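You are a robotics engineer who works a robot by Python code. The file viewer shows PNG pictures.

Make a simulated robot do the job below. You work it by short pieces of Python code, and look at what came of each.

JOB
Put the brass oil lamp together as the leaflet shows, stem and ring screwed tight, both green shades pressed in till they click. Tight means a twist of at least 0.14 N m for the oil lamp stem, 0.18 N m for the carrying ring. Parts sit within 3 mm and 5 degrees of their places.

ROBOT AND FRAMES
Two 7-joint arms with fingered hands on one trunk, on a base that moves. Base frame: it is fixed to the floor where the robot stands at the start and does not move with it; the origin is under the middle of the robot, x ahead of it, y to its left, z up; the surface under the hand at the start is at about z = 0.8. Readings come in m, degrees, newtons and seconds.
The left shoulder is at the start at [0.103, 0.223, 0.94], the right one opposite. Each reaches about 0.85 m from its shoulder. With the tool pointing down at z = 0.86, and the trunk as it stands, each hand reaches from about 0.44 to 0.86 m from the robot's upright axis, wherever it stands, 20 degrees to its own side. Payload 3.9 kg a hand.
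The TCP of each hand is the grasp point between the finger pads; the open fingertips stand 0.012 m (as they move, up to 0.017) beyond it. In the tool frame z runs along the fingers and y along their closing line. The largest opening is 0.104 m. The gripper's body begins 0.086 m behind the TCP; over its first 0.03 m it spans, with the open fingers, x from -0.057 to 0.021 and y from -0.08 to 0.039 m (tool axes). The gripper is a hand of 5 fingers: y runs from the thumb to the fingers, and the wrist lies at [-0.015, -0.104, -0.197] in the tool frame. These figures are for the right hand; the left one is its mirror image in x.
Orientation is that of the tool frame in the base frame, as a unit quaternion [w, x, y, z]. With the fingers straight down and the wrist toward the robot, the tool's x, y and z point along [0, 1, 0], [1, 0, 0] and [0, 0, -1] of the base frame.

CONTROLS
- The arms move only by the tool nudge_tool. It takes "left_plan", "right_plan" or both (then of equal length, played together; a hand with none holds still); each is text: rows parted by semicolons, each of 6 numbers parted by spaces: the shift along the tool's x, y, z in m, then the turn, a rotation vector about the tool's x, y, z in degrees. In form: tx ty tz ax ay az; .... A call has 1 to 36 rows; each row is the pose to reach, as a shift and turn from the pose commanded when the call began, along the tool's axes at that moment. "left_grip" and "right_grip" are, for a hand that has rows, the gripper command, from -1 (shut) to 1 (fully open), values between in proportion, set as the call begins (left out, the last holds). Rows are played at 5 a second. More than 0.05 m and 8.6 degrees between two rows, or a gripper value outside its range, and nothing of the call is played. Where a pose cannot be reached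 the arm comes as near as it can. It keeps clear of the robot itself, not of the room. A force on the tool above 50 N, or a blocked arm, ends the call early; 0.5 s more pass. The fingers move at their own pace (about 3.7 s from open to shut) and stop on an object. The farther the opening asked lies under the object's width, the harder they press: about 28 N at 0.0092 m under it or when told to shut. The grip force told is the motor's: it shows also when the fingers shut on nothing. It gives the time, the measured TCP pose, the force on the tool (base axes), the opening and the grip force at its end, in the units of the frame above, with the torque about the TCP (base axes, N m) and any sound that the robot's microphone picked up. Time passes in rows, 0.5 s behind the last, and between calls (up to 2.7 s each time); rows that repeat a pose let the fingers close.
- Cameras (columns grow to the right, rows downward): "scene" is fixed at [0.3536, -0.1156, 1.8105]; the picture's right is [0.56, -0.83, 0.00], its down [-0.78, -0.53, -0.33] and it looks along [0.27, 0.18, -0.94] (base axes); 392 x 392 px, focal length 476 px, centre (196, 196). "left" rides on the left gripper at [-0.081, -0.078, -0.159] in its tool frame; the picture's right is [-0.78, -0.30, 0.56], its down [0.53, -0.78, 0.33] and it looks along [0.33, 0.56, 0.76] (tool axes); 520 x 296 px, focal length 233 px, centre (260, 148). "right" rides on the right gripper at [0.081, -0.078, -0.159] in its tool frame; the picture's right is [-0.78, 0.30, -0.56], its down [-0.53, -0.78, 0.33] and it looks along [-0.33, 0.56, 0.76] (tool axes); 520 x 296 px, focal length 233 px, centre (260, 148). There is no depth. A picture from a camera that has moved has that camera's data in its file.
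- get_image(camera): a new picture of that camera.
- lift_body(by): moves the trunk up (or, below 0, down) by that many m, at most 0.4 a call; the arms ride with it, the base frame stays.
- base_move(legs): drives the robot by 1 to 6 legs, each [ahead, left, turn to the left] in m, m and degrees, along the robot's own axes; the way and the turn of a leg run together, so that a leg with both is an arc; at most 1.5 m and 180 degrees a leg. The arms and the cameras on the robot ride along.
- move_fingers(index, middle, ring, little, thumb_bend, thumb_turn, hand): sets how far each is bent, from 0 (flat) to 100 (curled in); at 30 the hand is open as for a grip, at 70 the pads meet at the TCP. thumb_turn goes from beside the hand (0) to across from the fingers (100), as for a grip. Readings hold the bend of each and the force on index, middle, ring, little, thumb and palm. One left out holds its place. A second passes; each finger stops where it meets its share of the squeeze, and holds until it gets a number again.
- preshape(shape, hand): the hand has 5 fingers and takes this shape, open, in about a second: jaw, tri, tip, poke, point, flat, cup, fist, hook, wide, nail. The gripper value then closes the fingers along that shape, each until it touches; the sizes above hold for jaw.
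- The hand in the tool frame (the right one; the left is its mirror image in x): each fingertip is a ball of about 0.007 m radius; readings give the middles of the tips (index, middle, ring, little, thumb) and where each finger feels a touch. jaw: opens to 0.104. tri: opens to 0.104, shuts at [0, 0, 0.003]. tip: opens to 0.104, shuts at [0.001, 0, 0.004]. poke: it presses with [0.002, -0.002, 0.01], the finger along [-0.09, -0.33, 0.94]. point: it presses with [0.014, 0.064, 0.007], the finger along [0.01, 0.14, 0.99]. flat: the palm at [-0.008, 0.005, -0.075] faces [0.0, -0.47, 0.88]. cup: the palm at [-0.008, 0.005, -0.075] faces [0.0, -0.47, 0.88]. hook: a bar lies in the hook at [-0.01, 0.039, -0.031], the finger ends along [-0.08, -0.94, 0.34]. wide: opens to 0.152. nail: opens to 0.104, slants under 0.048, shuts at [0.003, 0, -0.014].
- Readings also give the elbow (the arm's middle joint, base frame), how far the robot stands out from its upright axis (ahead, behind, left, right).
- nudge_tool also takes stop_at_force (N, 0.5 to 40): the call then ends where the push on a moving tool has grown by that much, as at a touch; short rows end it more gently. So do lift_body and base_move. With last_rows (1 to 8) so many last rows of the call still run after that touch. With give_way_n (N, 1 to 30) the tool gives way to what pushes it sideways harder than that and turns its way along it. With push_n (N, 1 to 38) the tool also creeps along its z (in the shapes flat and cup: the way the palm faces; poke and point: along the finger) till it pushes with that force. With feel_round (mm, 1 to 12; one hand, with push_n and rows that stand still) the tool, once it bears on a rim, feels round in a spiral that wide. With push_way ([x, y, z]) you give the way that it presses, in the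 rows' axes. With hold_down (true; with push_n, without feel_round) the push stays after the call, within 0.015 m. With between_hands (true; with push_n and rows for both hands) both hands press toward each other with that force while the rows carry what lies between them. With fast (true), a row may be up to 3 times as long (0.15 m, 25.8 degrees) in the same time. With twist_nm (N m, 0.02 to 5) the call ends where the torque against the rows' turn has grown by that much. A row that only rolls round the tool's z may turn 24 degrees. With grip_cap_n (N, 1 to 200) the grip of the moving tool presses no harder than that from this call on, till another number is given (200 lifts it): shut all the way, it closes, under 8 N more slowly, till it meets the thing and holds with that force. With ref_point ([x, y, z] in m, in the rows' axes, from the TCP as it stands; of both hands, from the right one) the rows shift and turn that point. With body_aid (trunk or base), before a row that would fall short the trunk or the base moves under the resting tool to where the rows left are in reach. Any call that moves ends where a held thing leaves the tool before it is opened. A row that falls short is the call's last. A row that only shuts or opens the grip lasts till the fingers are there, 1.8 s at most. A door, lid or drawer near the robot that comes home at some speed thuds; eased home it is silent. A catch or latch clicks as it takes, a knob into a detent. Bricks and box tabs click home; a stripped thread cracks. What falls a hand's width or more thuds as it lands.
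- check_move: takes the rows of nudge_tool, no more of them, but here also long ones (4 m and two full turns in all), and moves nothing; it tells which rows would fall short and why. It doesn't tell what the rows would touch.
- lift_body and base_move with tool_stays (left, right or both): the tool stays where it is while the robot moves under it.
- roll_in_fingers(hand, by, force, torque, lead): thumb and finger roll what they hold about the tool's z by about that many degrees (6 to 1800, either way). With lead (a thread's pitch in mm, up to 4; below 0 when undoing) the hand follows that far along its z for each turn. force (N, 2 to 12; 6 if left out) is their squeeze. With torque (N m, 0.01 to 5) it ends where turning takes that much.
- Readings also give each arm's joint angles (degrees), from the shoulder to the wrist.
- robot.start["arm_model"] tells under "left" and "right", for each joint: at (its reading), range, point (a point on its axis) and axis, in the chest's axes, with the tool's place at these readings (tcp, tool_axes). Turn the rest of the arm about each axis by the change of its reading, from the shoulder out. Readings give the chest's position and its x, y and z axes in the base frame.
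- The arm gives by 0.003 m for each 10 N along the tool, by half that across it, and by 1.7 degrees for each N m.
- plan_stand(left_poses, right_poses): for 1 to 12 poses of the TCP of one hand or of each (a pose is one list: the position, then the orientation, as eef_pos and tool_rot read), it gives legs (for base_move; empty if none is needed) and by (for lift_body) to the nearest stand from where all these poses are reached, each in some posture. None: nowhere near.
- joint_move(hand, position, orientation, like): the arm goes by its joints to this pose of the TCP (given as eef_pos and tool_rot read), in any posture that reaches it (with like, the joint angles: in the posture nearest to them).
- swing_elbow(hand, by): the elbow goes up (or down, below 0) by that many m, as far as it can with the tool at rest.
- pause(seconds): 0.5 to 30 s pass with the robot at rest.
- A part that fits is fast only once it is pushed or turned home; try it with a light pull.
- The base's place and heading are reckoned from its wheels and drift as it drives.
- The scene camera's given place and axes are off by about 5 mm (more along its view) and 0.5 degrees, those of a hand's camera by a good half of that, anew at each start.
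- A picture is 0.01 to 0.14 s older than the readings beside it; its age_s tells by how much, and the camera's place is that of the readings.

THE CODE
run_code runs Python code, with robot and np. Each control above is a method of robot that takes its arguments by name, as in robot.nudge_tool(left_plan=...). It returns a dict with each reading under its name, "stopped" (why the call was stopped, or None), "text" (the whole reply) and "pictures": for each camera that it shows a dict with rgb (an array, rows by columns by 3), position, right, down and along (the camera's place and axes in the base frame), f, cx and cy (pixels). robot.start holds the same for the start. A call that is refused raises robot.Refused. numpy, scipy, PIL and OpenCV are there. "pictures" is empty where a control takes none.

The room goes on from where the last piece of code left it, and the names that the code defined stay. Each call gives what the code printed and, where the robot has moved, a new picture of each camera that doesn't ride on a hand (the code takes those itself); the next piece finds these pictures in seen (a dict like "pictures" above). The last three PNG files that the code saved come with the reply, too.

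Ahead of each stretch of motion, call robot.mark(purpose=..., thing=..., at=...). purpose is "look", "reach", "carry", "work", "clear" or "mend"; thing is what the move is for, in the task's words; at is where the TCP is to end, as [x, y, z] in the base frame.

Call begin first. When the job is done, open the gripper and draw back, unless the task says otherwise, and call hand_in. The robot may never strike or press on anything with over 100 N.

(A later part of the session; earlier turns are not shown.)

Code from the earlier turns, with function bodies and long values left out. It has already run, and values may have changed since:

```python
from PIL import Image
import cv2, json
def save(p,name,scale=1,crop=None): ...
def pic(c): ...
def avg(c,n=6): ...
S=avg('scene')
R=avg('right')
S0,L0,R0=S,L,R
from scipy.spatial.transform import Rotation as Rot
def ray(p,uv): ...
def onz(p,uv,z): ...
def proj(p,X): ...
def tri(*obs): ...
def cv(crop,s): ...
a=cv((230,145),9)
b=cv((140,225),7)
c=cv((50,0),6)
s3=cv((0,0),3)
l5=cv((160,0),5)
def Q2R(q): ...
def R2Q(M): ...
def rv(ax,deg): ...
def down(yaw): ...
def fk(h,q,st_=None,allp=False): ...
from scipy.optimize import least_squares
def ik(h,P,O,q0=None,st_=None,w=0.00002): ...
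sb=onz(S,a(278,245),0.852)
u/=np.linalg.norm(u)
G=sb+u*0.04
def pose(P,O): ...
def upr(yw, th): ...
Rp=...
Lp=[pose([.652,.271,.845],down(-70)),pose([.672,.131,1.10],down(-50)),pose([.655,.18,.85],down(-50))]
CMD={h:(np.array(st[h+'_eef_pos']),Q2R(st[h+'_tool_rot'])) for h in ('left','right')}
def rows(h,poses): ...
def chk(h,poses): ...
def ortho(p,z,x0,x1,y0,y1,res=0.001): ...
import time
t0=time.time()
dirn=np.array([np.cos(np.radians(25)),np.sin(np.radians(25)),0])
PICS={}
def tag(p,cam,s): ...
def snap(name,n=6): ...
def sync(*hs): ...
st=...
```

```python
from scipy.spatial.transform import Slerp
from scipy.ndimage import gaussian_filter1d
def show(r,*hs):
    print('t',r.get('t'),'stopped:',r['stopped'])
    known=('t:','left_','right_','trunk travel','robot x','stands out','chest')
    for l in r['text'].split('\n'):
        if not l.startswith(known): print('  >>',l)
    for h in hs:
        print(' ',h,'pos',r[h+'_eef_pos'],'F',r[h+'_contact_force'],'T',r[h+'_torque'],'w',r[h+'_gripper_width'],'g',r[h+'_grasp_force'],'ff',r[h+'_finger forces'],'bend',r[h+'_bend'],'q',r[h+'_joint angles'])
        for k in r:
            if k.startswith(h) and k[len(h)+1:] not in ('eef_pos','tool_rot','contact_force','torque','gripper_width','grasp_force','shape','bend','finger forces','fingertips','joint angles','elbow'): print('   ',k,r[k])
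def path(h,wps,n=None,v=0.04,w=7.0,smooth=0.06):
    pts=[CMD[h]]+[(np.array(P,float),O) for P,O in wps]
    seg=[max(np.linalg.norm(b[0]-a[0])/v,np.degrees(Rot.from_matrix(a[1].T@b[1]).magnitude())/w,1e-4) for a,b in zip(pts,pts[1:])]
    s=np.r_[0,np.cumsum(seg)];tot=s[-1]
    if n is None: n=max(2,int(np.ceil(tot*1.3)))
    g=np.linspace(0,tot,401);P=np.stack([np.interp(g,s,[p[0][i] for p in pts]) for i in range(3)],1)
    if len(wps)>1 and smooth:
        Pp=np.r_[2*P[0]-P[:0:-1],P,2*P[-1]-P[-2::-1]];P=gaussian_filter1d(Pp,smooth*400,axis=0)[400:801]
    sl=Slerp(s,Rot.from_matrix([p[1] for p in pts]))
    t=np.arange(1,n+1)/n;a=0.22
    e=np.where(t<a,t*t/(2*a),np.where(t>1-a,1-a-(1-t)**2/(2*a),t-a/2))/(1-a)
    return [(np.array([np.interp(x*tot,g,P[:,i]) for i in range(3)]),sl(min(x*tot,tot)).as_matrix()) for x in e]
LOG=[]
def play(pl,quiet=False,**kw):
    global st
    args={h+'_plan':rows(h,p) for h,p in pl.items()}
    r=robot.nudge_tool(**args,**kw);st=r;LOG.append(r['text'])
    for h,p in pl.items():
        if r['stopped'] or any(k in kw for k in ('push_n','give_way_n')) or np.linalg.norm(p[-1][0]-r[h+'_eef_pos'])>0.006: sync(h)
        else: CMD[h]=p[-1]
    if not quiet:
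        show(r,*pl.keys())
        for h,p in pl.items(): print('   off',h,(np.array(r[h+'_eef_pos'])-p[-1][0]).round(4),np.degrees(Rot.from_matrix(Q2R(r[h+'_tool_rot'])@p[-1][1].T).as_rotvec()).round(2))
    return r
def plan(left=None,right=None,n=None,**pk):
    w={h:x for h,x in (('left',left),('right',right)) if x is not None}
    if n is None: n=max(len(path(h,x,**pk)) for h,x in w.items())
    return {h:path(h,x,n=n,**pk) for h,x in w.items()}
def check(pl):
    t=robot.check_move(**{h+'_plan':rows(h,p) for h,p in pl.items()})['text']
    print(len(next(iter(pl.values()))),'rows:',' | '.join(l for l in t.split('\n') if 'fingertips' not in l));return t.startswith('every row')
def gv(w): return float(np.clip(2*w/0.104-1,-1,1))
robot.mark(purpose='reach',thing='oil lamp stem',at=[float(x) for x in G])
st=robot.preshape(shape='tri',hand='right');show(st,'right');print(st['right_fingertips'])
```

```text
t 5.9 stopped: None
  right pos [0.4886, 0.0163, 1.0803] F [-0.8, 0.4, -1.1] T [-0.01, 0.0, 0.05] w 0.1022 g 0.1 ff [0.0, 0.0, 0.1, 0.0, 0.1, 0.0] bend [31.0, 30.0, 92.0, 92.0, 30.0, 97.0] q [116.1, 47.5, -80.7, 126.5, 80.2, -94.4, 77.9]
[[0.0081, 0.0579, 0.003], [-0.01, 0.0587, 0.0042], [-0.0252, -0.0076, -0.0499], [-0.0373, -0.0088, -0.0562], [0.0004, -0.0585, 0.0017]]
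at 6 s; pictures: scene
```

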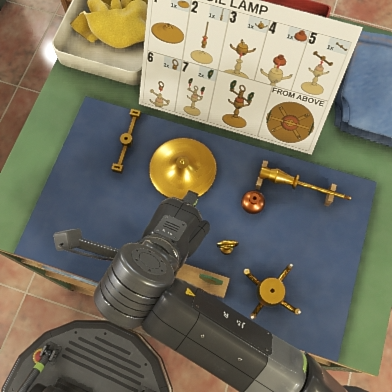

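```python
def lside(phi,th):
    z=np.array([np.cos(np.radians(phi))*np.cos(np.radians(th)),np.sin(np.radians(phi))*np.cos(np.radians(th)),-np.sin(np.radians(th))])
    y=np.array([-np.sin(np.radians(phi)),np.cos(np.radians(phi)),0]);return np.stack([np.cross(y,z),y,z],1)
OL=lside(-70,25);PLw=np.array([0.672,0.131,0.905])-0.12*OL[:,2]
OG=down(16.5)@rv([0,1,0],40);G=sb+u*0.054
print(PLw,G,ik('left',PLw,OL))
q,_=ik('left',PLw,OL);print(np.array(fk('left',q,allp=True)[2]))
pl=plan(left=[(PLw,OL)],right=[(G+[0,0,0.075]-0.03*OG[:,2],OG)])
if check(pl):
    st=robot.preshape(shape='tri',hand='left')
    play(pl,right_grip=gv(0.052),left_grip=gv(0.065))
    print(st['right_fingertips'],st['left_fingertips'])
    save(snap('L2'),'l.png',2.5);save(snap('R2'),'r.png',2.5);snap('S2')
```

```text
[0.6348 0.2332 0.9557] [ 0.768  -0.0688  0.852 ] (array([ 49.0924,  33.725 , -42.9919,  99.0417,  50.0475, -39.2984,  78.8007]), np.float64(1.8902474029618614e-05))
[[0.0612 0.2437 1.125 ]
 [0.0491 0.3121 1.125 ]
 [0.0959 0.3759 1.0668]
 [0.2228 0.5163 0.9357]
 [0.3112 0.4777 0.957 ]
 [0.4734 0.3715 1.0255]
 [0.518  0.3454 1.0069]]
13 rows: every row is in reach
t 10.5 stopped: None
  >> left joints allow a turn about the tool's z of: [140.0, -170.0]
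  >> right joints allow a turn about the tool's z of: [80.0, -20.0]
  left pos [0.6347, 0.2343, 0.9589] F [-0.2, 1.1, -0.3] T [0.03, -0.04, 0.01] w 0.0653 g 0.1 ff [0.1, 0.0, 0.1, 0.0, 0.1, 0.1] bend [45.0, 45.0, 95.0, 96.0, 45.0, 99.0] q [57.5, 39.7, -55.5, 100.6, 47.7, -33.7, 90.4]
    left joints allow a turn about the tool's z of [140.0, -170.0]
  right pos [0.7742, -0.088, 0.9538] F [-0.5, -0.4, -0.8] T [-0.01, 0.0, 0.01] w 0.0522 g 0.0 ff [0.0, 0.0, 0.1, 0.0, 0.0, 0.0] bend [50.0, 50.0, 95.0, 96.0, 50.0, 100.0] q [83.8, 43.4, -69.7, 46.5, 116.8, -59.0, -1.9]
    right joints allow a turn about the tool's z of [80.0, -20.0]
   off left [-0.0001  0.0011  0.0032] [0.54 0.04 0.23]
   off right [ 0.0007 -0.0007  0.0038] [ 0.12 -0.1  -0.02]
[[0.0088, 0.0331, 0.0046], [-0.0089, 0.0339, 0.004], [-0.0249, -0.0078, -0.0567], [-0.0357, -0.0084, -0.0623], [0.0, -0.0342, 0.0027]] [[-0.0094, 0.0387, 0.0039], [0.0081, 0.0398, 0.0039], [0.025, -0.0068, -0.0546], [0.0371, -0.0081, -0.0606], [0.0, -0.0393, 0.0032]]
at 11 s; pictures: scene, l.png, r.png
```

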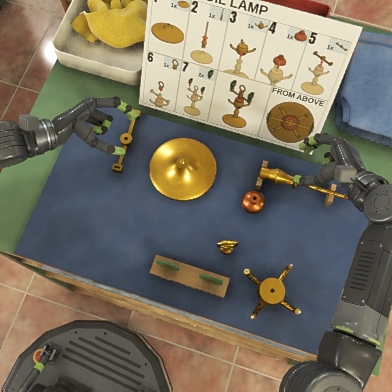

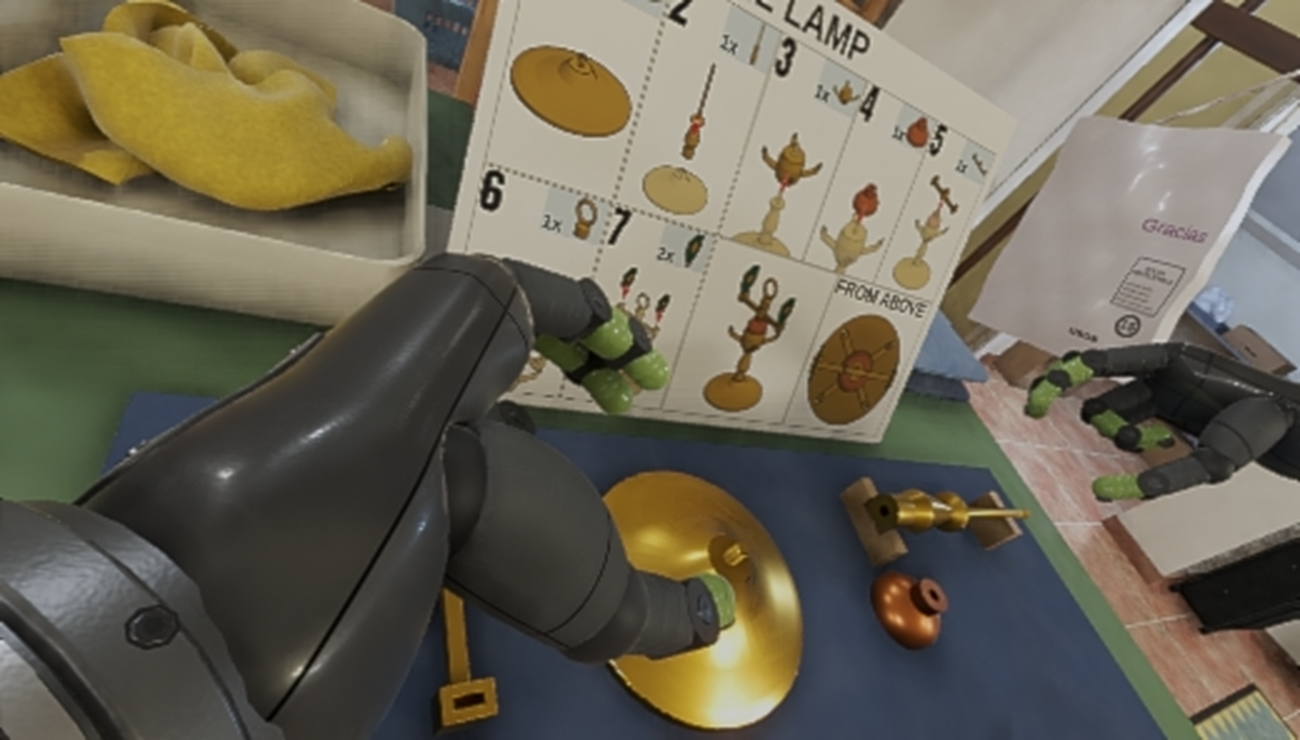

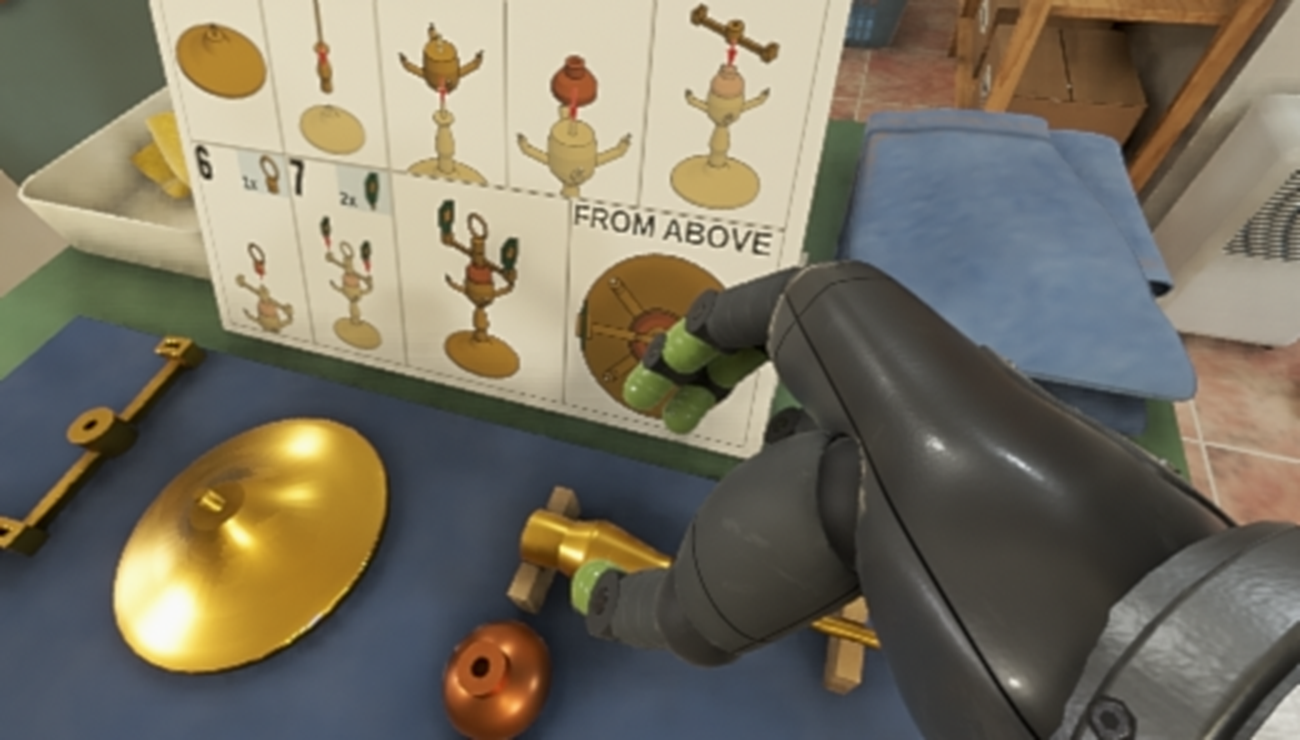

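```python
def camR(p): 
    M=np.stack([p['right'],p['down'],p['along']],1);U,_,V=np.linalg.svd(M);return U@V
for k,p in PICS.items():
    if p['cam']!='scene': print(k,p['O'].T@(p['position']-p['P']),np.degrees(Rot.from_matrix(p['O'].T@camR(p)).as_rotvec()))
from PIL import ImageDraw
def patches(items,name,half=12,sc=10,cols=5):
    W=2*half*sc;n=len(items);im=Image.new('RGB',(cols*(W+4),((n+cols-1)//cols)*(W+4)),'white')
    for i,(lab,p,uv) in enumerate(items):
        g=(np.arange(W)+.5)/sc-half-.5;X,Y=np.meshgrid(g+uv[0],g+uv[1])
        a_=np.clip(cv2.remap(p['rgb'].astype(np.float32),X.astype(np.float32),Y.astype(np.float32),cv2.INTER_CUBIC),0,255).astype(np.uint8)
        t=Image.fromarray(a_);d=ImageDraw.Draw(t);m=W/2
        for s_ in (-1,1): d.line([(m+s_*3,m),(m+s_*12,m)],fill=(255,0,255));d.line([(m,m+s_*3),(m,m+s_*12)],fill=(255,0,255))
        d.text((3,3),lab,fill=(0,255,255));im.paste(t,((i%cols)*(W+4),(i//cols)*(W+4)))
    im.save(name)
# leaflet plane
R1,R2,L2,L1=PICS['R1'],PICS['R2'],PICS['L2'],PICS['L1']
h25=cv((0,0),2.5);h2=cv((0,0),2)
A_=tri((S,s3(418,311)),(R2,h25(222,328)),(R1,(85+445/8,15+95/8)),(L1,h2(779,111)));B_=tri((S,a(737,88)),(L2,h25(881,442)),(R0,c(1122,312)));C_=tri((S,s3(1089,80)),(L2,h25(1016,120)),(R1,(200+1396/8,230/8)))
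print(A_,B_,C_)
e1=B_[0]-A_[0];e1/=np.linalg.norm(e1);e2=C_[0]-B_[0];e2-=e1*(e1@e2);e2/=np.linalg.norm(e2);LO=A_[0];print(e1,e2)
def warp(p,o,e1,e2,w,h,res=0.001):
    U,V=np.meshgrid(np.arange(w)*res,(h-np.arange(h))*res);X=o+U[...,None]*e1+V[...,None]*e2;uv=proj(p,X)-.5
    return np.clip(cv2.remap(p['rgb'].astype(np.float32),uv[...,0].astype(np.float32),uv[...,1].astype(np.float32),cv2.INTER_CUBIC),0,255),X
ws=[warp(PICS[k],LO-0.01*e1-0.01*e2,e1,e2,440,320)[0] for k in ('S0','L0','R0','R1','L2','R2')]
save(np.vstack([np.hstack(ws[:3]),np.hstack(ws[3:])]),'a.png',1.15)
```

```text
L0 [-0.0812 -0.0774 -0.1599] [ -38.6058  -38.6325 -143.7381]
R0 [ 0.0803 -0.0763 -0.1615] [-38.5593  38.3945 143.7898]
L1 [-0.0812 -0.0778 -0.1605] [ -38.6635  -38.2717 -143.722 ]
R1 [ 0.0818 -0.0782 -0.1608] [-38.6267  38.4824 143.6993]
L2 [-0.0817 -0.0791 -0.1585] [ -38.58    -38.5192 -143.608 ]
R2 [ 0.0823 -0.0776 -0.1605] [-38.5755  38.4433 143.5929]
(array([0.7586, 0.3163, 0.8111]), array([0.0023, 0.0022, 0.0022, 0.0024])) (array([ 0.8728, -0.0878,  0.8095]), array([0.0007, 0.0003, 0.0009])) (array([ 1.0199, -0.0471,  1.0677]), array([0.0024, 0.0015, 0.001 ]))
[ 0.2718 -0.9624 -0.0039] [0.4907 0.1351 0.8608]
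at 11 s; pictures: a.png
```

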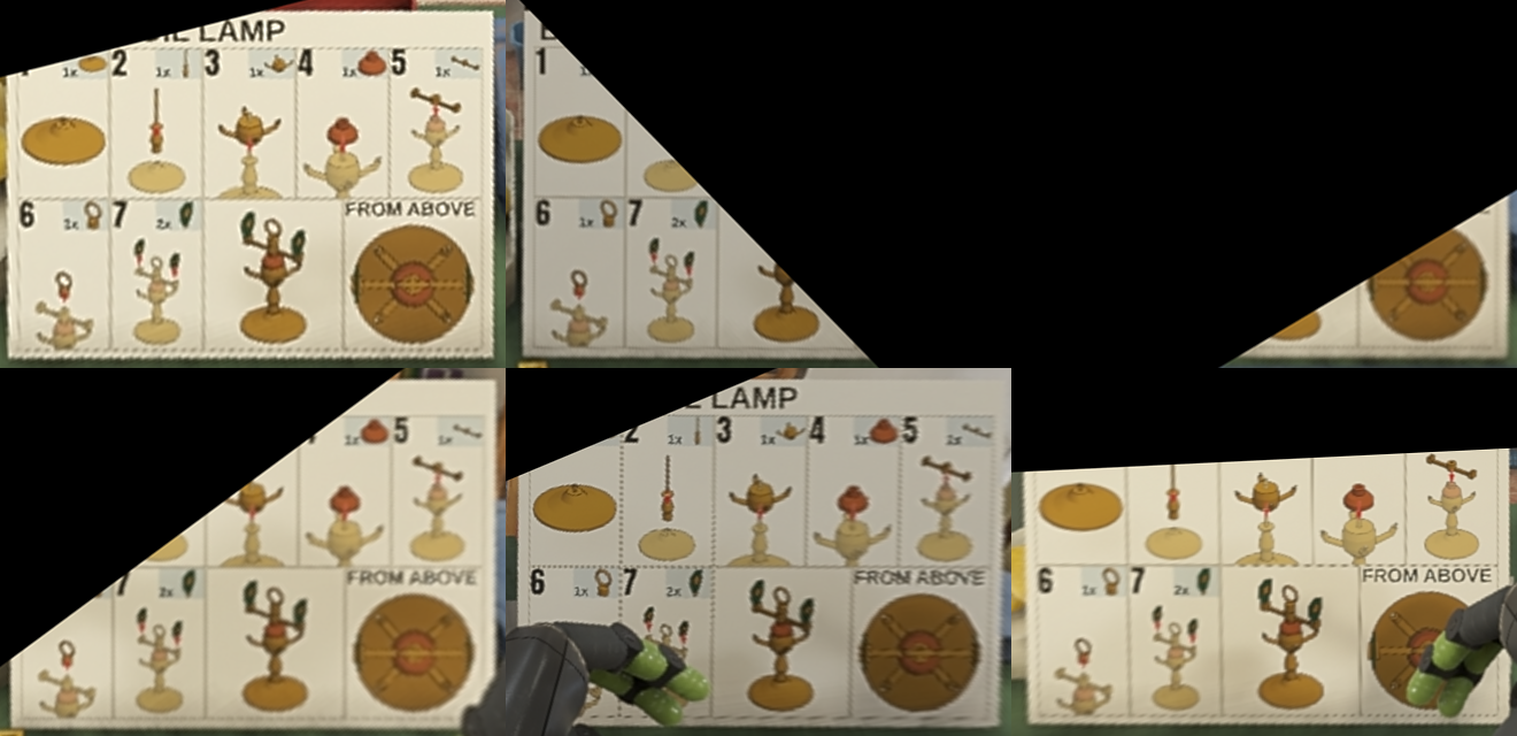

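```python
for k,p in PICS.items(): p.setdefault('raw',(np.array(p['position']),camR(p)))
def tag(p,cam,s):
    p['cam']=cam;p['raw']=(np.array(p['position']),camR(p));p['st']=s
    if cam!='scene': p['P']=np.array(s[cam+'_eef_pos']);p['O']=Q2R(s[cam+'_tool_rot'])
    return p
for k in ('L2','R2','S2'): PICS[k]['st']=st
LF=dict(o=LO-0.01*e1-0.01*e2,e1=e1.copy(),e2=e2.copy())
def gray(a_): return cv2.GaussianBlur((a_@np.array([.2,.4,.4])).astype(np.float32),(0,0),1.0)
refw,refX=warp(S0,LF['o'],e1,e2,440,320);refg=gray(refw);refUV=proj(S0,refX)
LP=[(55,122),(106,55),(136,115),(136,153),(185,55),(216,112),(217,155),(265,55),(297,115),(323,55),(347,55),(378,95),(379,154),(25,186),(80,188),(105,186),(163,188),(55,250),(55,285),(136,250),(136,287),(237,215),(237,283),(315,183),(355,183),(398,183),(360,247),(228,27),(297,152)]
def leafobs(p,thr=0.93):
    w,X=warp(p,LF['o'],LF['e1'],LF['e2'],440,320);g=np.pad(gray(w),12);out={}
    for i,(x,y) in enumerate(LP):
        hs=30 if i in (0,3,12,22,26) else 17
        x0,x1,y0,y1=max(x-hs,13),min(x+hs,426),max(y-hs,13),min(y+hs,306)
        if (w[y0:y1,x0:x1].sum(-1)<3).any(): continue
        m=cv2.matchTemplate(g[y0+2:y1+22,x0+2:x1+22],refg[y0:y1,x0:x1],cv2.TM_CCOEFF_NORMED);j,i2=np.unravel_index(m.argmax(),m.shape)
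        if m.max()<thr or not(0<j<20 and 0<i2<20): continue
        sub=lambda a_,b_,c_:0.5*(a_-c_)/(a_-2*b_+c_)
        dx=i2-10+sub(*m[j,i2-1:i2+2]);dy=j-10+sub(*m[j-1:j+2,i2])
        out['lf%d'%i]=proj(p,X[y,x]+0.001*dx*LF['e1']-0.001*dy*LF['e2'])
    return out
OBS={k:leafobs(PICS[k]) for k in ('S0','L0','R0','L1','R1','L2','R2')};print({k:len(v) for k,v in OBS.items()})
def dark(p,uv,r=3,sign=1):
    g=p['rgb']@np.array([.5,.4,.1]) if sign>0 else p['rgb'][...,2]
    uv=np.array(uv,float)
    for _ in range(4):
        Y,X=np.mgrid[:g.shape[0],:g.shape[1]];d=np.hypot(X+.5-uv[0],Y+.5-uv[1]);m=d<r;v=sign*g[m]
        w=np.clip(np.percentile(v,70)-0.15*(np.percentile(v,70)-v.min())-v,0,None);uv=np.array([(w*(X[m]+.5)).sum(),(w*(Y[m]+.5)).sum()])/w.sum()
    return uv
ra=cv((85,15),8);rb=cv((125,135),8);sa=cv((100,100),10);lb=cv((280,30),8)
M={'caphole':{'S0':a(222,479),'R0':c(885,415),'R1':rb(1066,132),'L2':h25(931,595),'R2':h25(481,666)},
'armhole':{'S0':sa(259,383),'L0':lb(317,793),'L1':h2(887,145),'R1':ra(294,294),'R2':h25(91,425)},
'slotA':{'S0':sa(352,124),'L0':lb(132,661),'L1':h2(812,108),'R1':ra(423,120),'R2':h25(173,347)},
'slotB':{'S0':sa(169,670),'L0':lb(558,972),'L1':h2(982,202),'R1':ra(141,528),'L2':h25(468,699)},
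'fonthole':{'S0':b(927,459),'R0':c(1051,932)}}
it=[]
for n_,d in M.items():
    for k,uv in d.items():
        uv2=dark(PICS[k],uv,5 if (k,n_)==('R2','caphole') else 3) if 'hole' in n_ else np.array(uv)
        OBS[k][n_]=uv2;it.append((k+n_,PICS[k],uv2))
patches(it,'a.png')
save(L2,'b.png',9,(330,130,480,270));save(R2,'c.png',8,(170,130,360,296))
```

```text
{'S0': 28, 'L0': 8, 'R0': 0, 'L1': 1, 'R1': 16, 'L2': 22, 'R2': 20}
at 11 s; pictures: a.png, b.png, c.png
```

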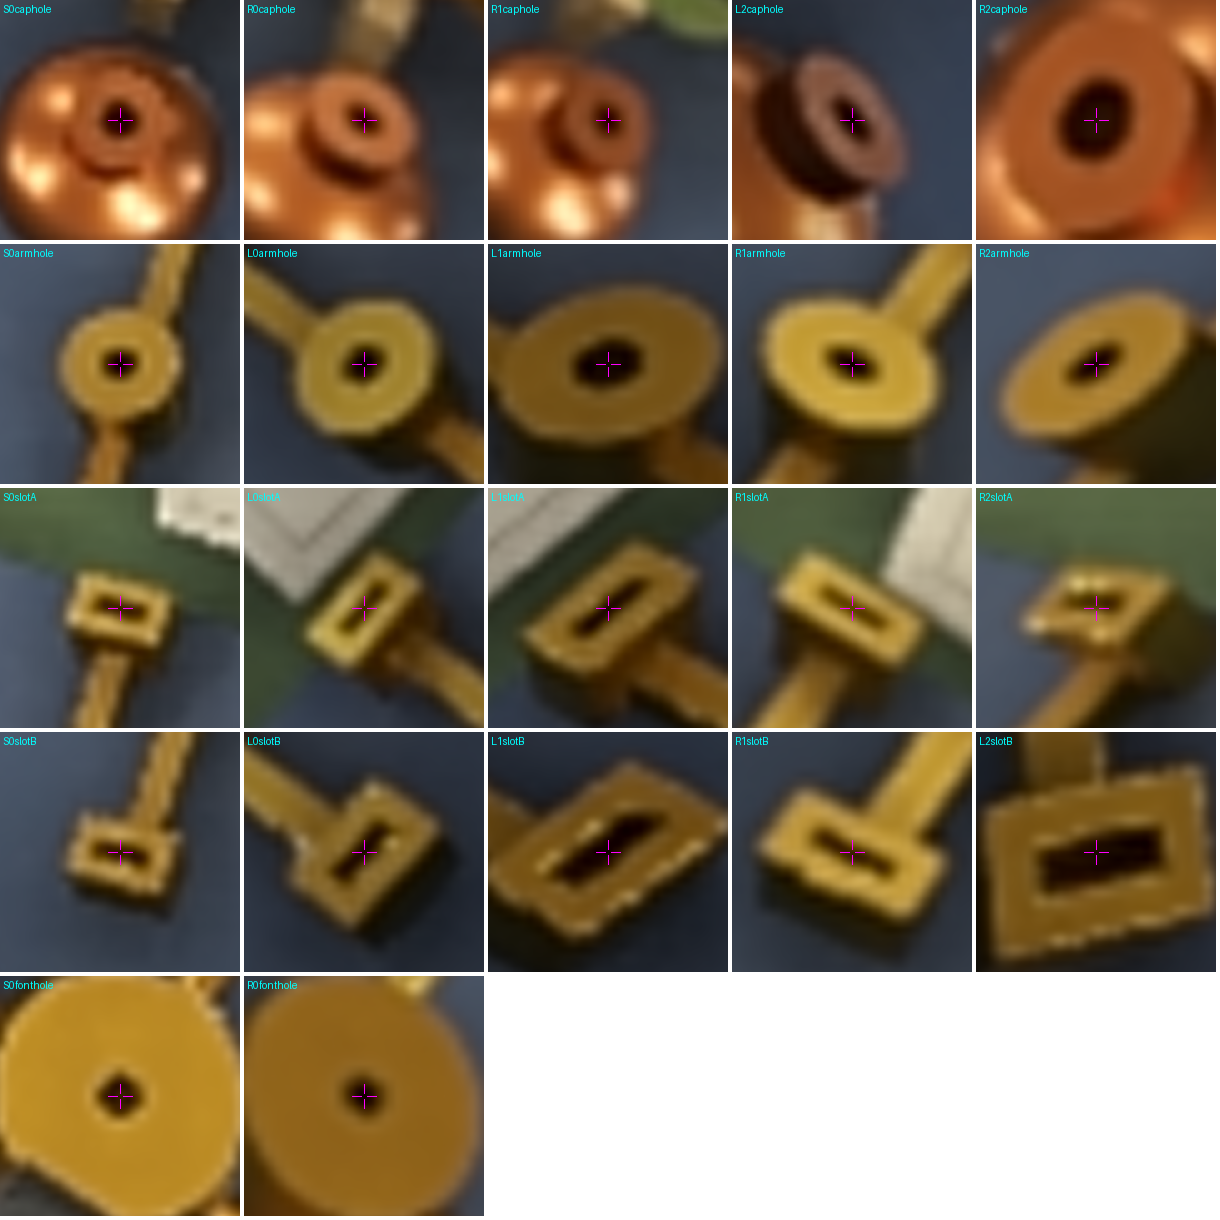

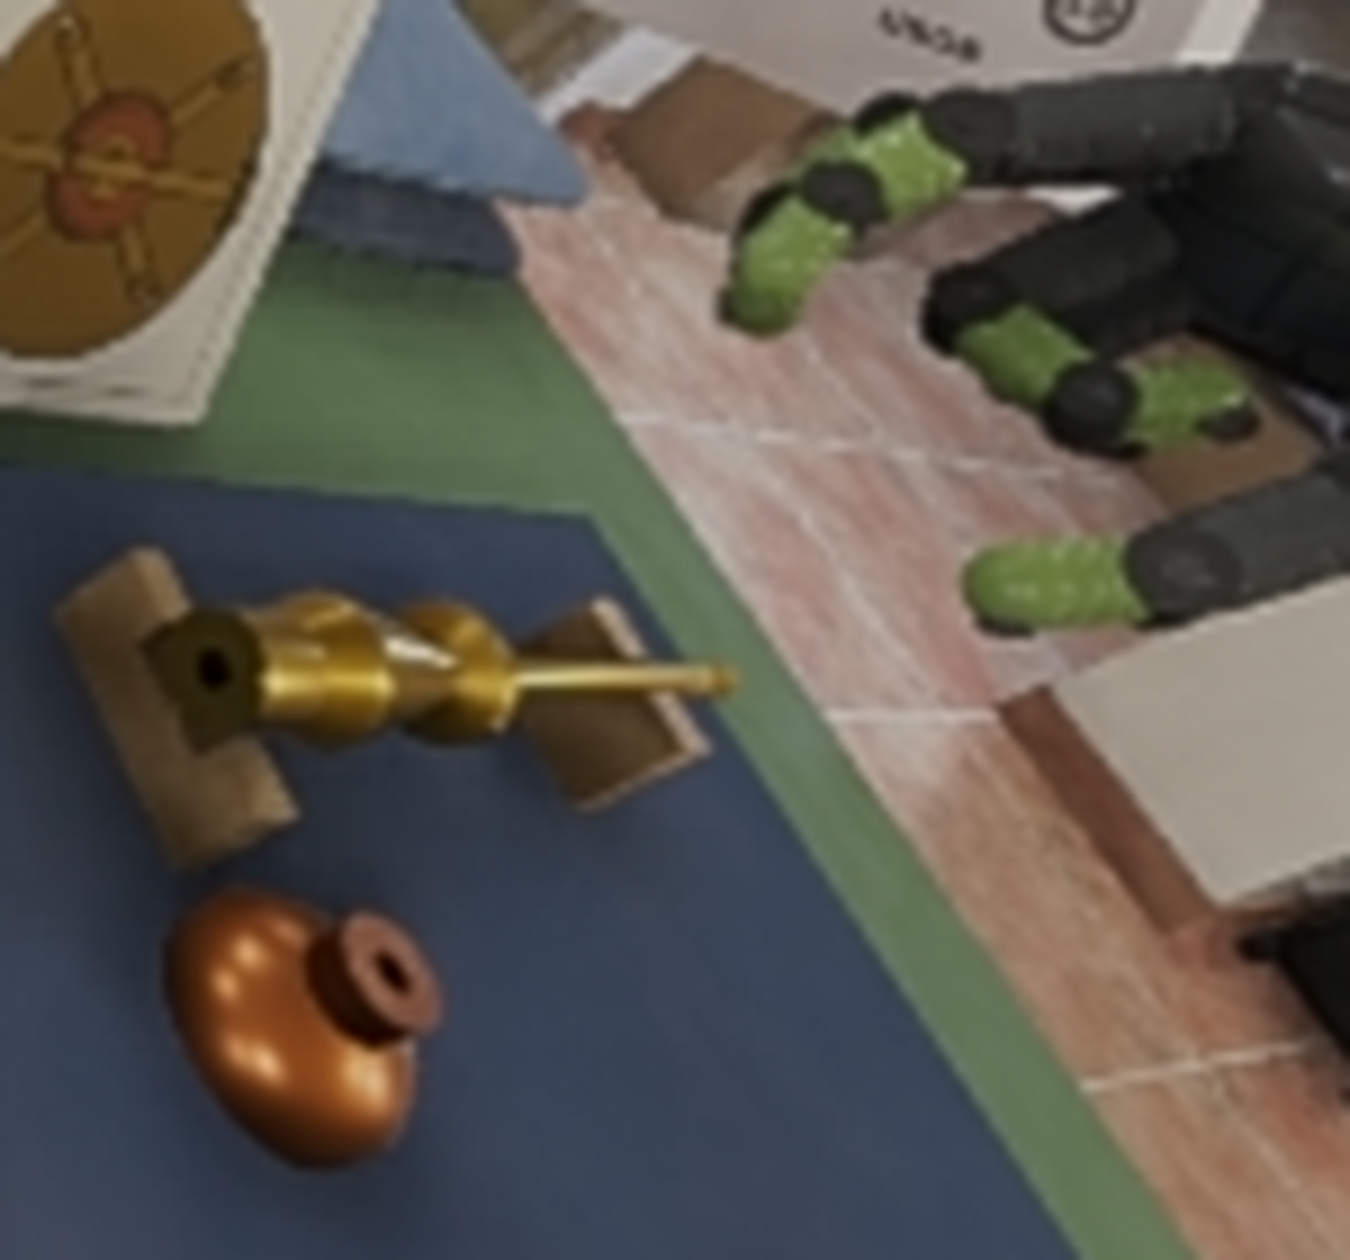

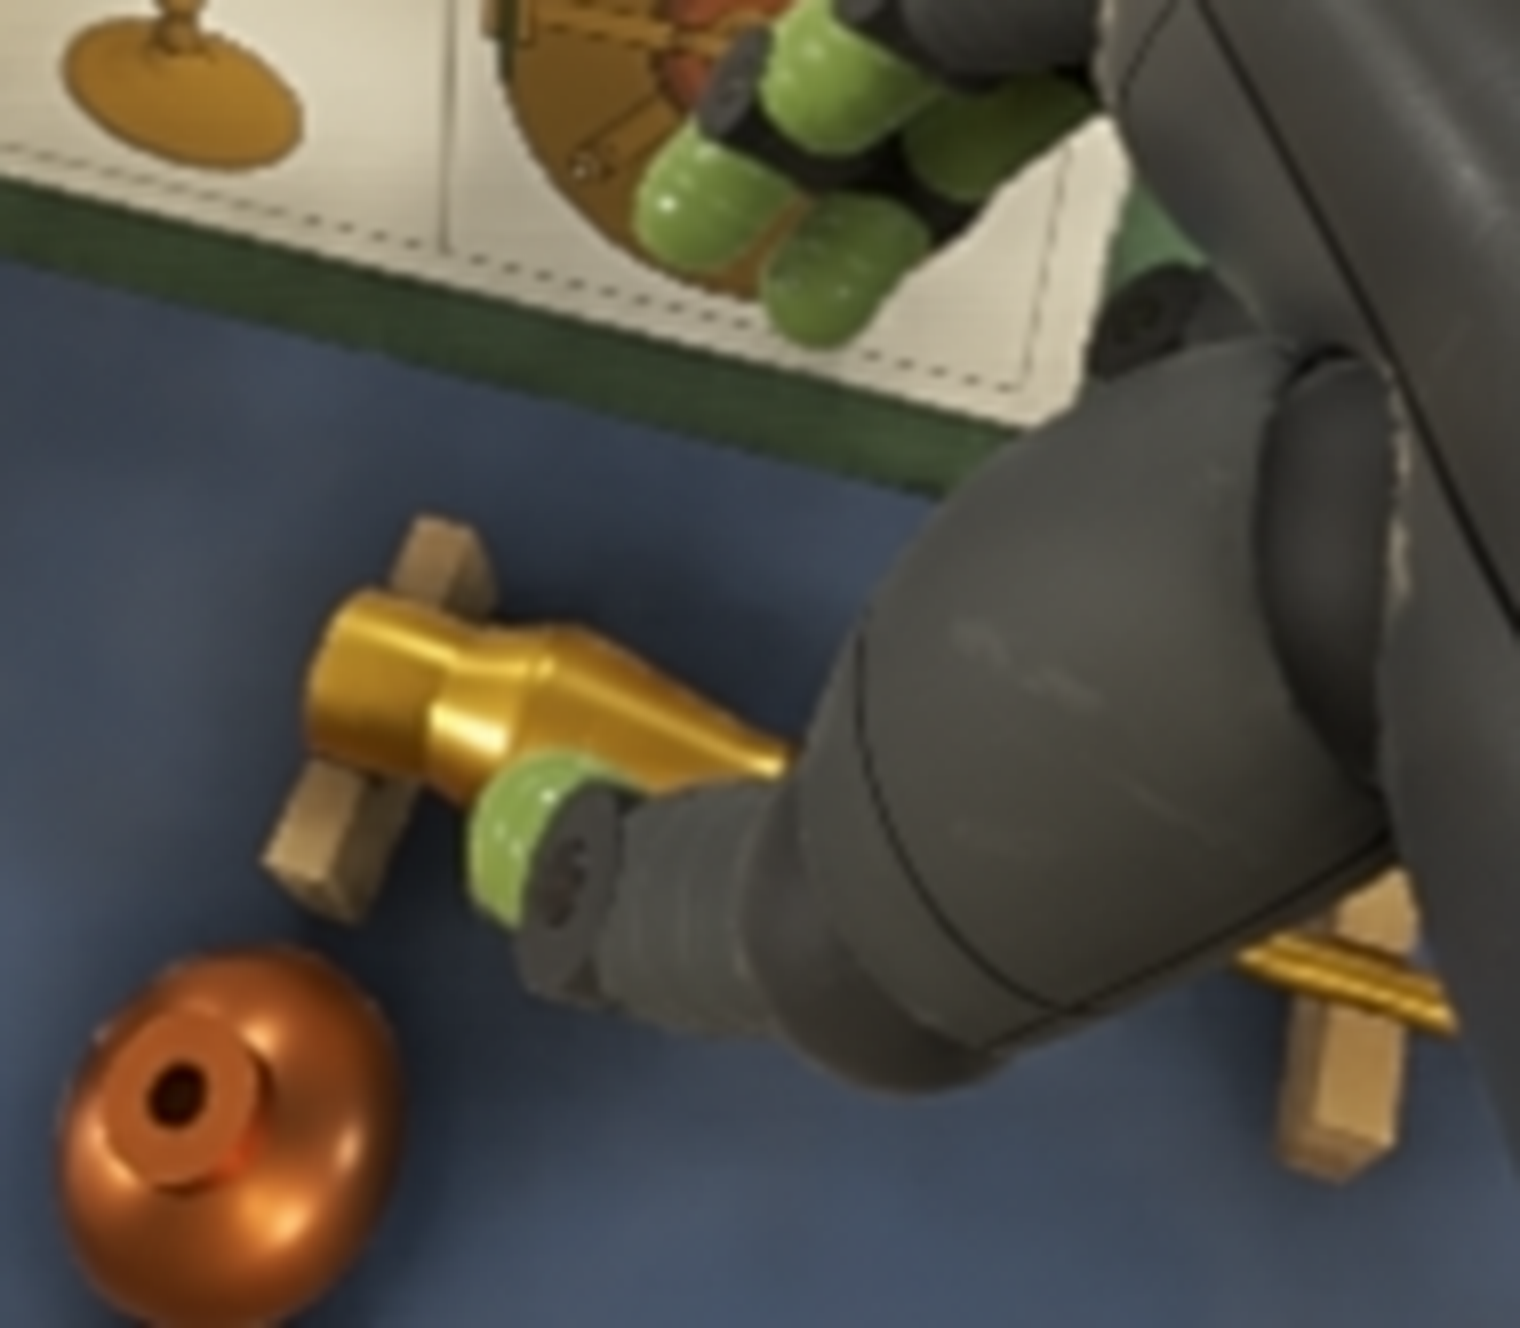

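```python
from scipy.ndimage import map_coordinates
from scipy.sparse import lil_matrix
l9=cv((330,130),9);r8=cv((170,130),8)
OBS['R2']['slotA']=OBS['R2']['slotA']+[0,-0.3]
for n_,d in {'matFR':{'S0':s3(1129,548),'R0':c(1392,490),'L2':l9(592,518)},'matFL':{'S0':s3(257,290),'L0':l5(480,792),'L1':h2(680,213),'L2':h25(131,393),'R2':h25(80,317)}}.items():
    for k,uv in d.items(): OBS[k][n_]=np.array(uv)
def samp(g,uv): return map_coordinates(g,[uv[...,1]-.5,uv[...,0]-.5],order=1,mode='nearest')
def circ(C,r,n=72):
    t=np.linspace(0,2*np.pi,n,endpoint=False);return np.asarray(C)+r*np.stack([np.cos(t),np.sin(t),0*t],1)
def rimpts(p,C,r,span=5,n=72,thr=25):
    g=p['rgb'][...,0]-0.6*p['rgb'][...,2];uv=proj(p,circ(C,r,n));tg=np.roll(uv,-1,0)-np.roll(uv,1,0);nr=np.stack([tg[:,1],-tg[:,0]],1);nr/=np.linalg.norm(nr,axis=1)[:,None]
    nr*=np.sign(((uv-proj(p,C))*nr).sum(1))[:,None];s=np.arange(-span,span+.01,.1);out=[]
    for x,m in zip(uv,nr):
        if not(span<x[0]<g.shape[1]-span and span<x[1]<g.shape[0]-span): continue
        v=samp(g,x+s[:,None]*m);d=-gaussian_filter1d(v,5,order=1);i=d.argmax()
        if 12<i<len(s)-13 and v[i-12]-v[i+12]>thr and v[i-12]>50: out.append(x+s[i]*m)
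    return np.array(out)
RIM={k:rimpts(PICS[k],[0.673,0.132,0.822],0.0745) for k in ('S0','L0','R0','L1','R1','L2','R2')}
print({k:len(v) for k,v in RIM.items()})
MOUNT={'left':(np.array([-0.0812,-0.078,-0.1592]),Rot.from_rotvec(np.radians([-38.6,-38.46,-143.69])).as_matrix()),'right':(np.array([0.0812,-0.078,-0.1592]),Rot.from_rotvec(np.radians([-38.6,38.46,143.69])).as_matrix())}
CAL={k:np.zeros(6) for k in ('scene','left','right')};ODO=np.zeros(3);DP={}
def corr(k,cal=None,odo=None,dp=None):
    p=PICS[k];x=(cal or CAL)[p['cam']];pos,Rm=p['raw']
    if p['cam']!='scene':
        d=(DP if dp is None else dp).get(k,np.zeros(6));dR=Rot.from_rotvec(d[3:]).as_matrix()
        tc=pos-Rm@MOUNT[p['cam']][1].T@MOUNT[p['cam']][0];pos=tc+d[:3]+dR@(pos-tc);Rm=dR@Rm
        tO=Rm@MOUNT[p['cam']][1].T;tP=tc+d[:3]
    else: tO=tP=None
    pos=pos+Rm@x[:3];Rm=Rm@Rot.from_rotvec(x[3:]).as_matrix()
    if k in('L0','R0'):
        o=ODO if odo is None else odo;Z=Rot.from_rotvec([0,0,o[2]]).as_matrix();pos=Z@pos+[o[0],o[1],0];Rm=Z@Rm
    return dict(rgb=p['rgb'],position=pos,right=Rm[:,0],down=Rm[:,1],along=Rm[:,2],f=p['f'],cx=p['cx'],cy=p['cy'],tP=tP,tO=tO)
def onzv(p,uv,z):
    d=p['along']+np.outer((uv[:,0]-p['cx'])/p['f'],p['right'])+np.outer((uv[:,1]-p['cy'])/p['f'],p['down']);return p['position']+d*((z-p['position'][2])/d[:,2])[:,None]
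TIPS=[] # (picture, picture that gives the hand pose, point in tool, uv)
def BA():
    global CAL,ODO,DP,PT,FC
    ks=list(OBS);hk=[k for k in ks if k[0]!='S']
    names=[n for n in sorted({n for o in OBS.values() for n in o}) if sum(n in o for o in OBS.values())>1]
    X0=np.array([tri(*[(corr(k),OBS[k][n]) for k in ks if n in OBS[k]])[0] for n in names])
    x0=np.r_[np.zeros(21+6*len(hk)),[0.673,0.132,0.822,0.0745],X0.ravel()];o=21+6*len(hk)
    def un(x): return {k:x[6*i:6*i+6] for i,k in enumerate(('scene','left','right'))},x[18:21],{k:x[21+6*i:27+6*i] for i,k in enumerate(hk)},x[o:o+4],dict(zip(names,x[o+4:].reshape(-1,3)))
    def f(x,rep=False):
        cal,odo,dp,fc,pt=un(x);rd=np.radians
        r=[cal['scene']/np.r_[.004,.004,.008,[rd(.4)]*3],cal['left']/np.r_[.002,.002,.004,[rd(.25)]*3],cal['right']/np.r_[.002,.002,.004,[rd(.25)]*3],odo/[.002,.002,rd(.2)]]+[d/np.r_[[.0005]*3,[rd(.1)]*3] for d in dp.values()]
        cs={k:corr(k,cal,odo,dp) for k in ks}
        for k in ks:
            ns=[n for n in OBS[k] if n in pt];e=np.zeros(0)
            if ns:
                e=(proj(cs[k],np.array([pt[n] for n in ns]))-np.array([OBS[k][n] for n in ns]));r.append((e/np.array([.5 if n[:3]=='mat' else .25 for n in ns])[:,None]).ravel())
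            e2_=np.zeros(0)
            if k in RIM and len(RIM[k]):
                Y=onzv(cs[k],RIM[k],fc[2]);e2_=np.linalg.norm(Y[:,:2]-fc[:2],axis=1)-fc[3];r.append(np.clip(e2_,-.003,.003)/.0012)
            if rep: print(k,'px rms %.2f'%np.sqrt((e**2).mean()) if len(e) else '', 'rim mm med %.2f mad %.2f'%(1e3*np.median(e2_),1e3*np.median(abs(e2_))) if len(e2_) else '',(dp[k]*np.r_[[1e3]*3,[57.3]*3]).round(2) if k in dp else '')
        for k,kh,tp,uv in TIPS:
            ch=cs[kh] if kh in cs else corr(kh,cal,odo,dp);ck=cs[k] if k in cs else corr(k,cal,odo,dp)
            e=proj(ck,ch['tP']+ch['tO']@tp)-uv;r.append(e/.8)
            if rep: print('tip',k,kh,e.round(1),end='; ')
        r.append([(pt['matFR'][2]-pt['matFL'][2])/.0005,(pt['slotA'][2]-pt['slotB'][2])/.0003])
        return np.concatenate(r)
    s=least_squares(f,x0,loss='soft_l1',f_scale=1.5,x_scale=0.001,max_nfev=40);f(s.x,True);print()
    CAL,ODO,DP,FC,PT=un(s.x);cov=np.sqrt(np.diag(np.linalg.inv(s.jac.T@s.jac)))
    for i,k in enumerate(CAL): print(k,(CAL[k]*np.r_[[1e3]*3,[57.3]*3]).round(2),(cov[6*i:6*i+6]*np.r_[[1e3]*3,[57.3]*3]).round(2))
    print('odo',ODO,'foot',FC,cov[o:o+4]);print({n:v for n,v in PT.items() if n[:2]!='lf'})
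BA()
it=[]
for k,kh,h in (('R2','R2','right'),('L2','L2','left'),('L2','R2','right'),('S2','R2','right'),('S2','L2','left')):
    ch=corr(kh)
    for i in (0,1,4): it.append((k+h+str(i),corr(k),proj(corr(k),ch['tP']+ch['tO']@np.array(st[h+'_fingertips'][i]))))
patches(it,'a.png',cols=6)
```

```text
{'S0': 72, 'L0': 61, 'R0': 53, 'L1': 18, 'R1': 72, 'L2': 45, 'R2': 51}
S0 px rms 0.06 rim mm med -0.10 mad 0.22 
L0 px rms 0.10 rim mm med -0.08 mad 0.24 [-0.16  0.06  0.04 -0.03  0.04 -0.02]
R0 px rms 0.06 rim mm med 0.05 mad 0.31 [ 0.04 -0.06 -0.12 -0.05  0.07 -0.  ]
L1 px rms 0.40 rim mm med -0.02 mad 0.14 [ 0.1   0.19 -0.06  0.04  0.01  0.04]
R1 px rms 0.04 rim mm med 0.10 mad 0.25 [ 0.26  0.12  0.02  0.01 -0.06  0.02]
L2 px rms 0.12 rim mm med -0.11 mad 0.17 [ 0.01 -0.08  0.14 -0.02 -0.03  0.05]
R2 px rms 0.08 rim mm med 0.03 mad 0.13 [-0.3  -0.21 -0.    0.03  0.02 -0.02]

scene [ 2.53 -0.79  3.93 -0.07  0.15  0.09] [2.72 2.79 2.51 0.15 0.15 0.1 ]
left [-0.34  1.49  1.86 -0.04  0.05 -0.23] [0.97 1.39 1.37 0.11 0.11 0.1 ]
right [ 0.62  1.05  2.56 -0.11  0.1  -0.03] [1.26 1.47 1.51 0.11 0.1  0.1 ]
odo [-0.0021  0.      0.0013] foot [0.6791 0.1316 0.8186 0.0752] [0.0018 0.001  0.001  0.0002]
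{'armhole': array([0.6632, 0.2752, 0.8344]), 'caphole': array([ 0.6995, -0.0409,  0.8441]), 'fonthole': array([ 0.5487, -0.1713,  0.8613]), 'matFL': array([0.7052, 0.4308, 0.8098]), 'matFR': array([ 0.8946, -0.2455,  0.8099]), 'slotA': array([0.7293, 0.2989, 0.8302]), 'slotB': array([0.5968, 0.2518, 0.8302])}
at 11 s; pictures: a.png
```

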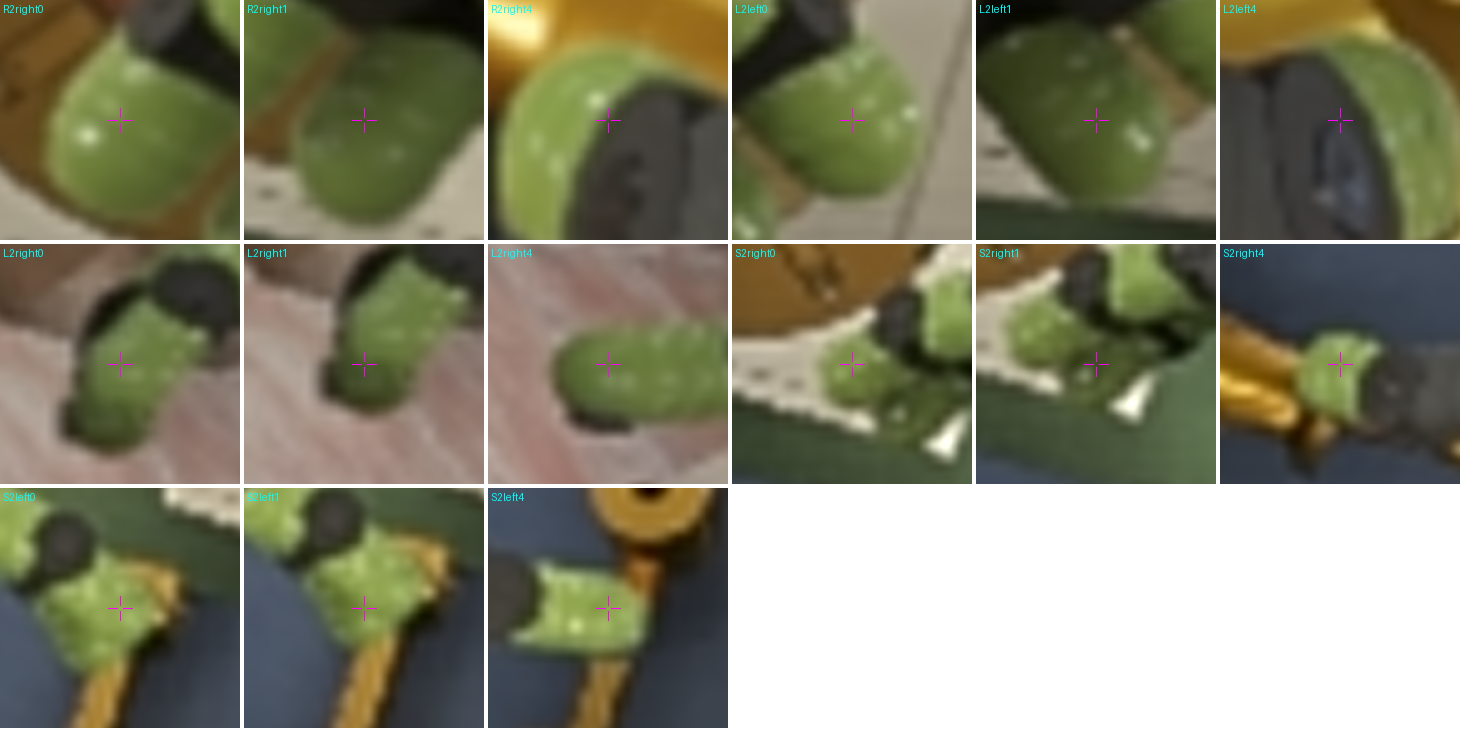

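```python
for k,kh,h,i,d in [('R2','R2','right',0,(-.2,3.0)),('R2','R2','right',1,(-.2,3.8)),('R2','R2','right',4,(-.4,2.7)),('L2','L2','left',0,(-.2,.8)),('L2','L2','left',1,(.7,2)),('L2','L2','left',4,(1.4,2)),('L2','R2','right',1,(.8,1.2)),('L2','R2','right',4,(-1,.9)),('S2','R2','right',0,(.4,1)),('S2','R2','right',4,(-.1,1)),('S2','L2','left',4,(-.2,.7))]:
    ch=corr(kh);tp=np.array(st[h+'_fingertips'][i]);TIPS.append((k,kh,tp,proj(corr(k),ch['tP']+ch['tO']@tp)+d))
BA()
def T(*o): return tri(*[(corr(k),uv) for k,uv in o])
tip=T(('S0',a(1092,477)),('R0',c(1337,517)),('L2',l9(733,679)));print('tip',tip)
bot=T(('S0',a(278,245)),('L2',l9(213,668)),('R2',r8(345,672)));print('bot',bot)
def lathe(p,B,ax,prof):
    ax=np.array(ax,float)/np.linalg.norm(ax);x=np.cross(ax,[.3,.5,.8]);x/=np.linalg.norm(x);y=np.cross(ax,x);t=np.linspace(0,2*np.pi,48)
    return [proj(p,B+s*ax+r*(np.outer(np.cos(t),x)+np.outer(np.sin(t),y))) for s,r in prof]
def view(p,cen,hw,hh,sc,lathes=(),lines=(),pts=()):
    cen=proj(p,cen) if len(cen)==3 else np.array(cen);o=np.round(cen-[hw,hh])
    X,Y=np.meshgrid((np.arange(int(2*hw*sc))+.5)/sc+o[0]-.5,(np.arange(int(2*hh*sc))+.5)/sc+o[1]-.5)
    im=np.clip(cv2.remap(p['rgb'].astype(np.float32),X.astype(np.float32),Y.astype(np.float32),cv2.INTER_CUBIC),0,255).astype(np.uint8)
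    f_=lambda uv:np.round(((uv-o)*sc-.5)).astype(np.int32)
    for B,ax,prof in lathes:
        m=np.zeros(im.shape[:2],np.uint8);cs=lathe(p,np.array(B),ax,prof)
        for a_,b_ in zip(cs,cs[1:]): cv2.fillConvexPoly(m,cv2.convexHull(f_(np.r_[a_,b_])),255)
        cv2.drawContours(im,cv2.findContours(m,cv2.RETR_LIST,cv2.CHAIN_APPROX_NONE)[0],-1,(0,255,255),1)
    for l in lines: cv2.polylines(im,[f_(proj(p,np.array(l)))],False,(255,0,255),1)
    for x in pts: cv2.drawMarker(im,tuple(int(v) for v in f_(proj(p,np.array(x)))),(255,0,0),cv2.MARKER_CROSS,9,1)
    cv2.putText(im,'%d,%d x%g'%(o[0],o[1],sc),(3,12),0,.4,(255,255,255));return im
def tile(ims,name,cols=2):
    H=max(i.shape[0] for i in ims);W=max(i.shape[1] for i in ims);out=np.zeros((H*((len(ims)+cols-1)//cols),W*cols,3),np.uint8)
    for i,x in enumerate(ims): out[(i//cols)*H:(i//cols)*H+x.shape[0],(i%cols)*W:(i%cols)*W+x.shape[1]]=x
    Image.fromarray(out).save(name)
SB=bot[0];SU=tip[0]-SB;print(np.linalg.norm(SU));SU/=np.linalg.norm(SU);print(SU)
STEM=[(0,.0125),(.022,.0125),(.037,.016),(.077,.008),(.082,.016),(.086,.016),(.0861,.004),(.204,.004)]
tile([view(corr('S0'),SB+.1*SU,55,30,7,[(SB,SU,STEM)]),view(corr('L2'),SB+.06*SU,48,26,8,[(SB,SU,STEM)]),view(corr('R0'),SB+.09*SU,48,30,8,[(SB,SU,STEM)]),view(corr('R2'),SB+.1*SU,85,45,4.5,[(SB,SU,STEM)])],'a.png')
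```

```text
S0 px rms 0.06 rim mm med -0.09 mad 0.22 
L0 px rms 0.10 rim mm med -0.09 mad 0.24 [-0.13  0.15  0.05 -0.02  0.04 -0.01]
R0 px rms 0.06 rim mm med 0.05 mad 0.29 [ 0.02 -0.13 -0.1  -0.05  0.06 -0.02]
L1 px rms 0.39 rim mm med -0.06 mad 0.15 [ 0.12  0.23 -0.07  0.04  0.01  0.05]
R1 px rms 0.04 rim mm med 0.10 mad 0.28 [ 0.23  0.01  0.02 -0.   -0.07  0.01]
L2 px rms 0.12 rim mm med -0.12 mad 0.22 [ 0.09 -0.13  0.37 -0.04 -0.05  0.04]
R2 px rms 0.09 rim mm med 0.02 mad 0.14 [-0.41 -0.12 -0.23  0.03  0.04  0.  ]
tip R2 R2 [ 0.  -0.7]; tip R2 R2 [ 0.  -1.5]; tip R2 R2 [0.1 0.4]; tip L2 L2 [0.8 0.6]; tip L2 L2 [-0.2 -0.6]; tip L2 L2 [-0.6  0.2]; tip L2 R2 [-0.5 -0.1]; tip L2 R2 [1.4 0.3]; tip S2 R2 [-0.5 -0. ]; tip S2 R2 [-0.  0.]; tip S2 L2 [0.  0.1]; 
scene [ 2.13 -2.12  4.97 -0.04  0.2   0.07] [2.54 2.59 1.63 0.14 0.14 0.09]
left [-0.9   0.41  2.77  0.    0.05 -0.25] [0.55 0.57 0.71 0.11 0.11 0.09]
right [ 0.67 -1.07  3.12 -0.13  0.13 -0.06] [0.5  0.61 0.79 0.1  0.1  0.09]
odo [-0.0021  0.0003  0.0015] foot [0.6807 0.1323 0.8192 0.0752] [0.0006 0.0005 0.0007 0.0001]
{'armhole': array([0.6647, 0.2757, 0.8349]), 'caphole': array([ 0.7011, -0.04  ,  0.8447]), 'fonthole': array([ 0.5503, -0.1703,  0.8622]), 'matFL': array([0.7066, 0.4311, 0.8104]), 'matFR': array([ 0.8962, -0.2445,  0.8106]), 'slotA': array([0.7307, 0.2994, 0.8307]), 'slotB': array([0.5984, 0.2524, 0.8308])}
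tip (array([ 0.8159, -0.2116,  0.8432]), array([0.0009, 0.0008, 0.0005]))
bot (array([ 0.7609, -0.0192,  0.8427]), array([0.0008, 0.0006, 0.0003]))
0.20006742474836958
[ 0.275  -0.9615  0.0028]
at 11 s; pictures: a.png
```

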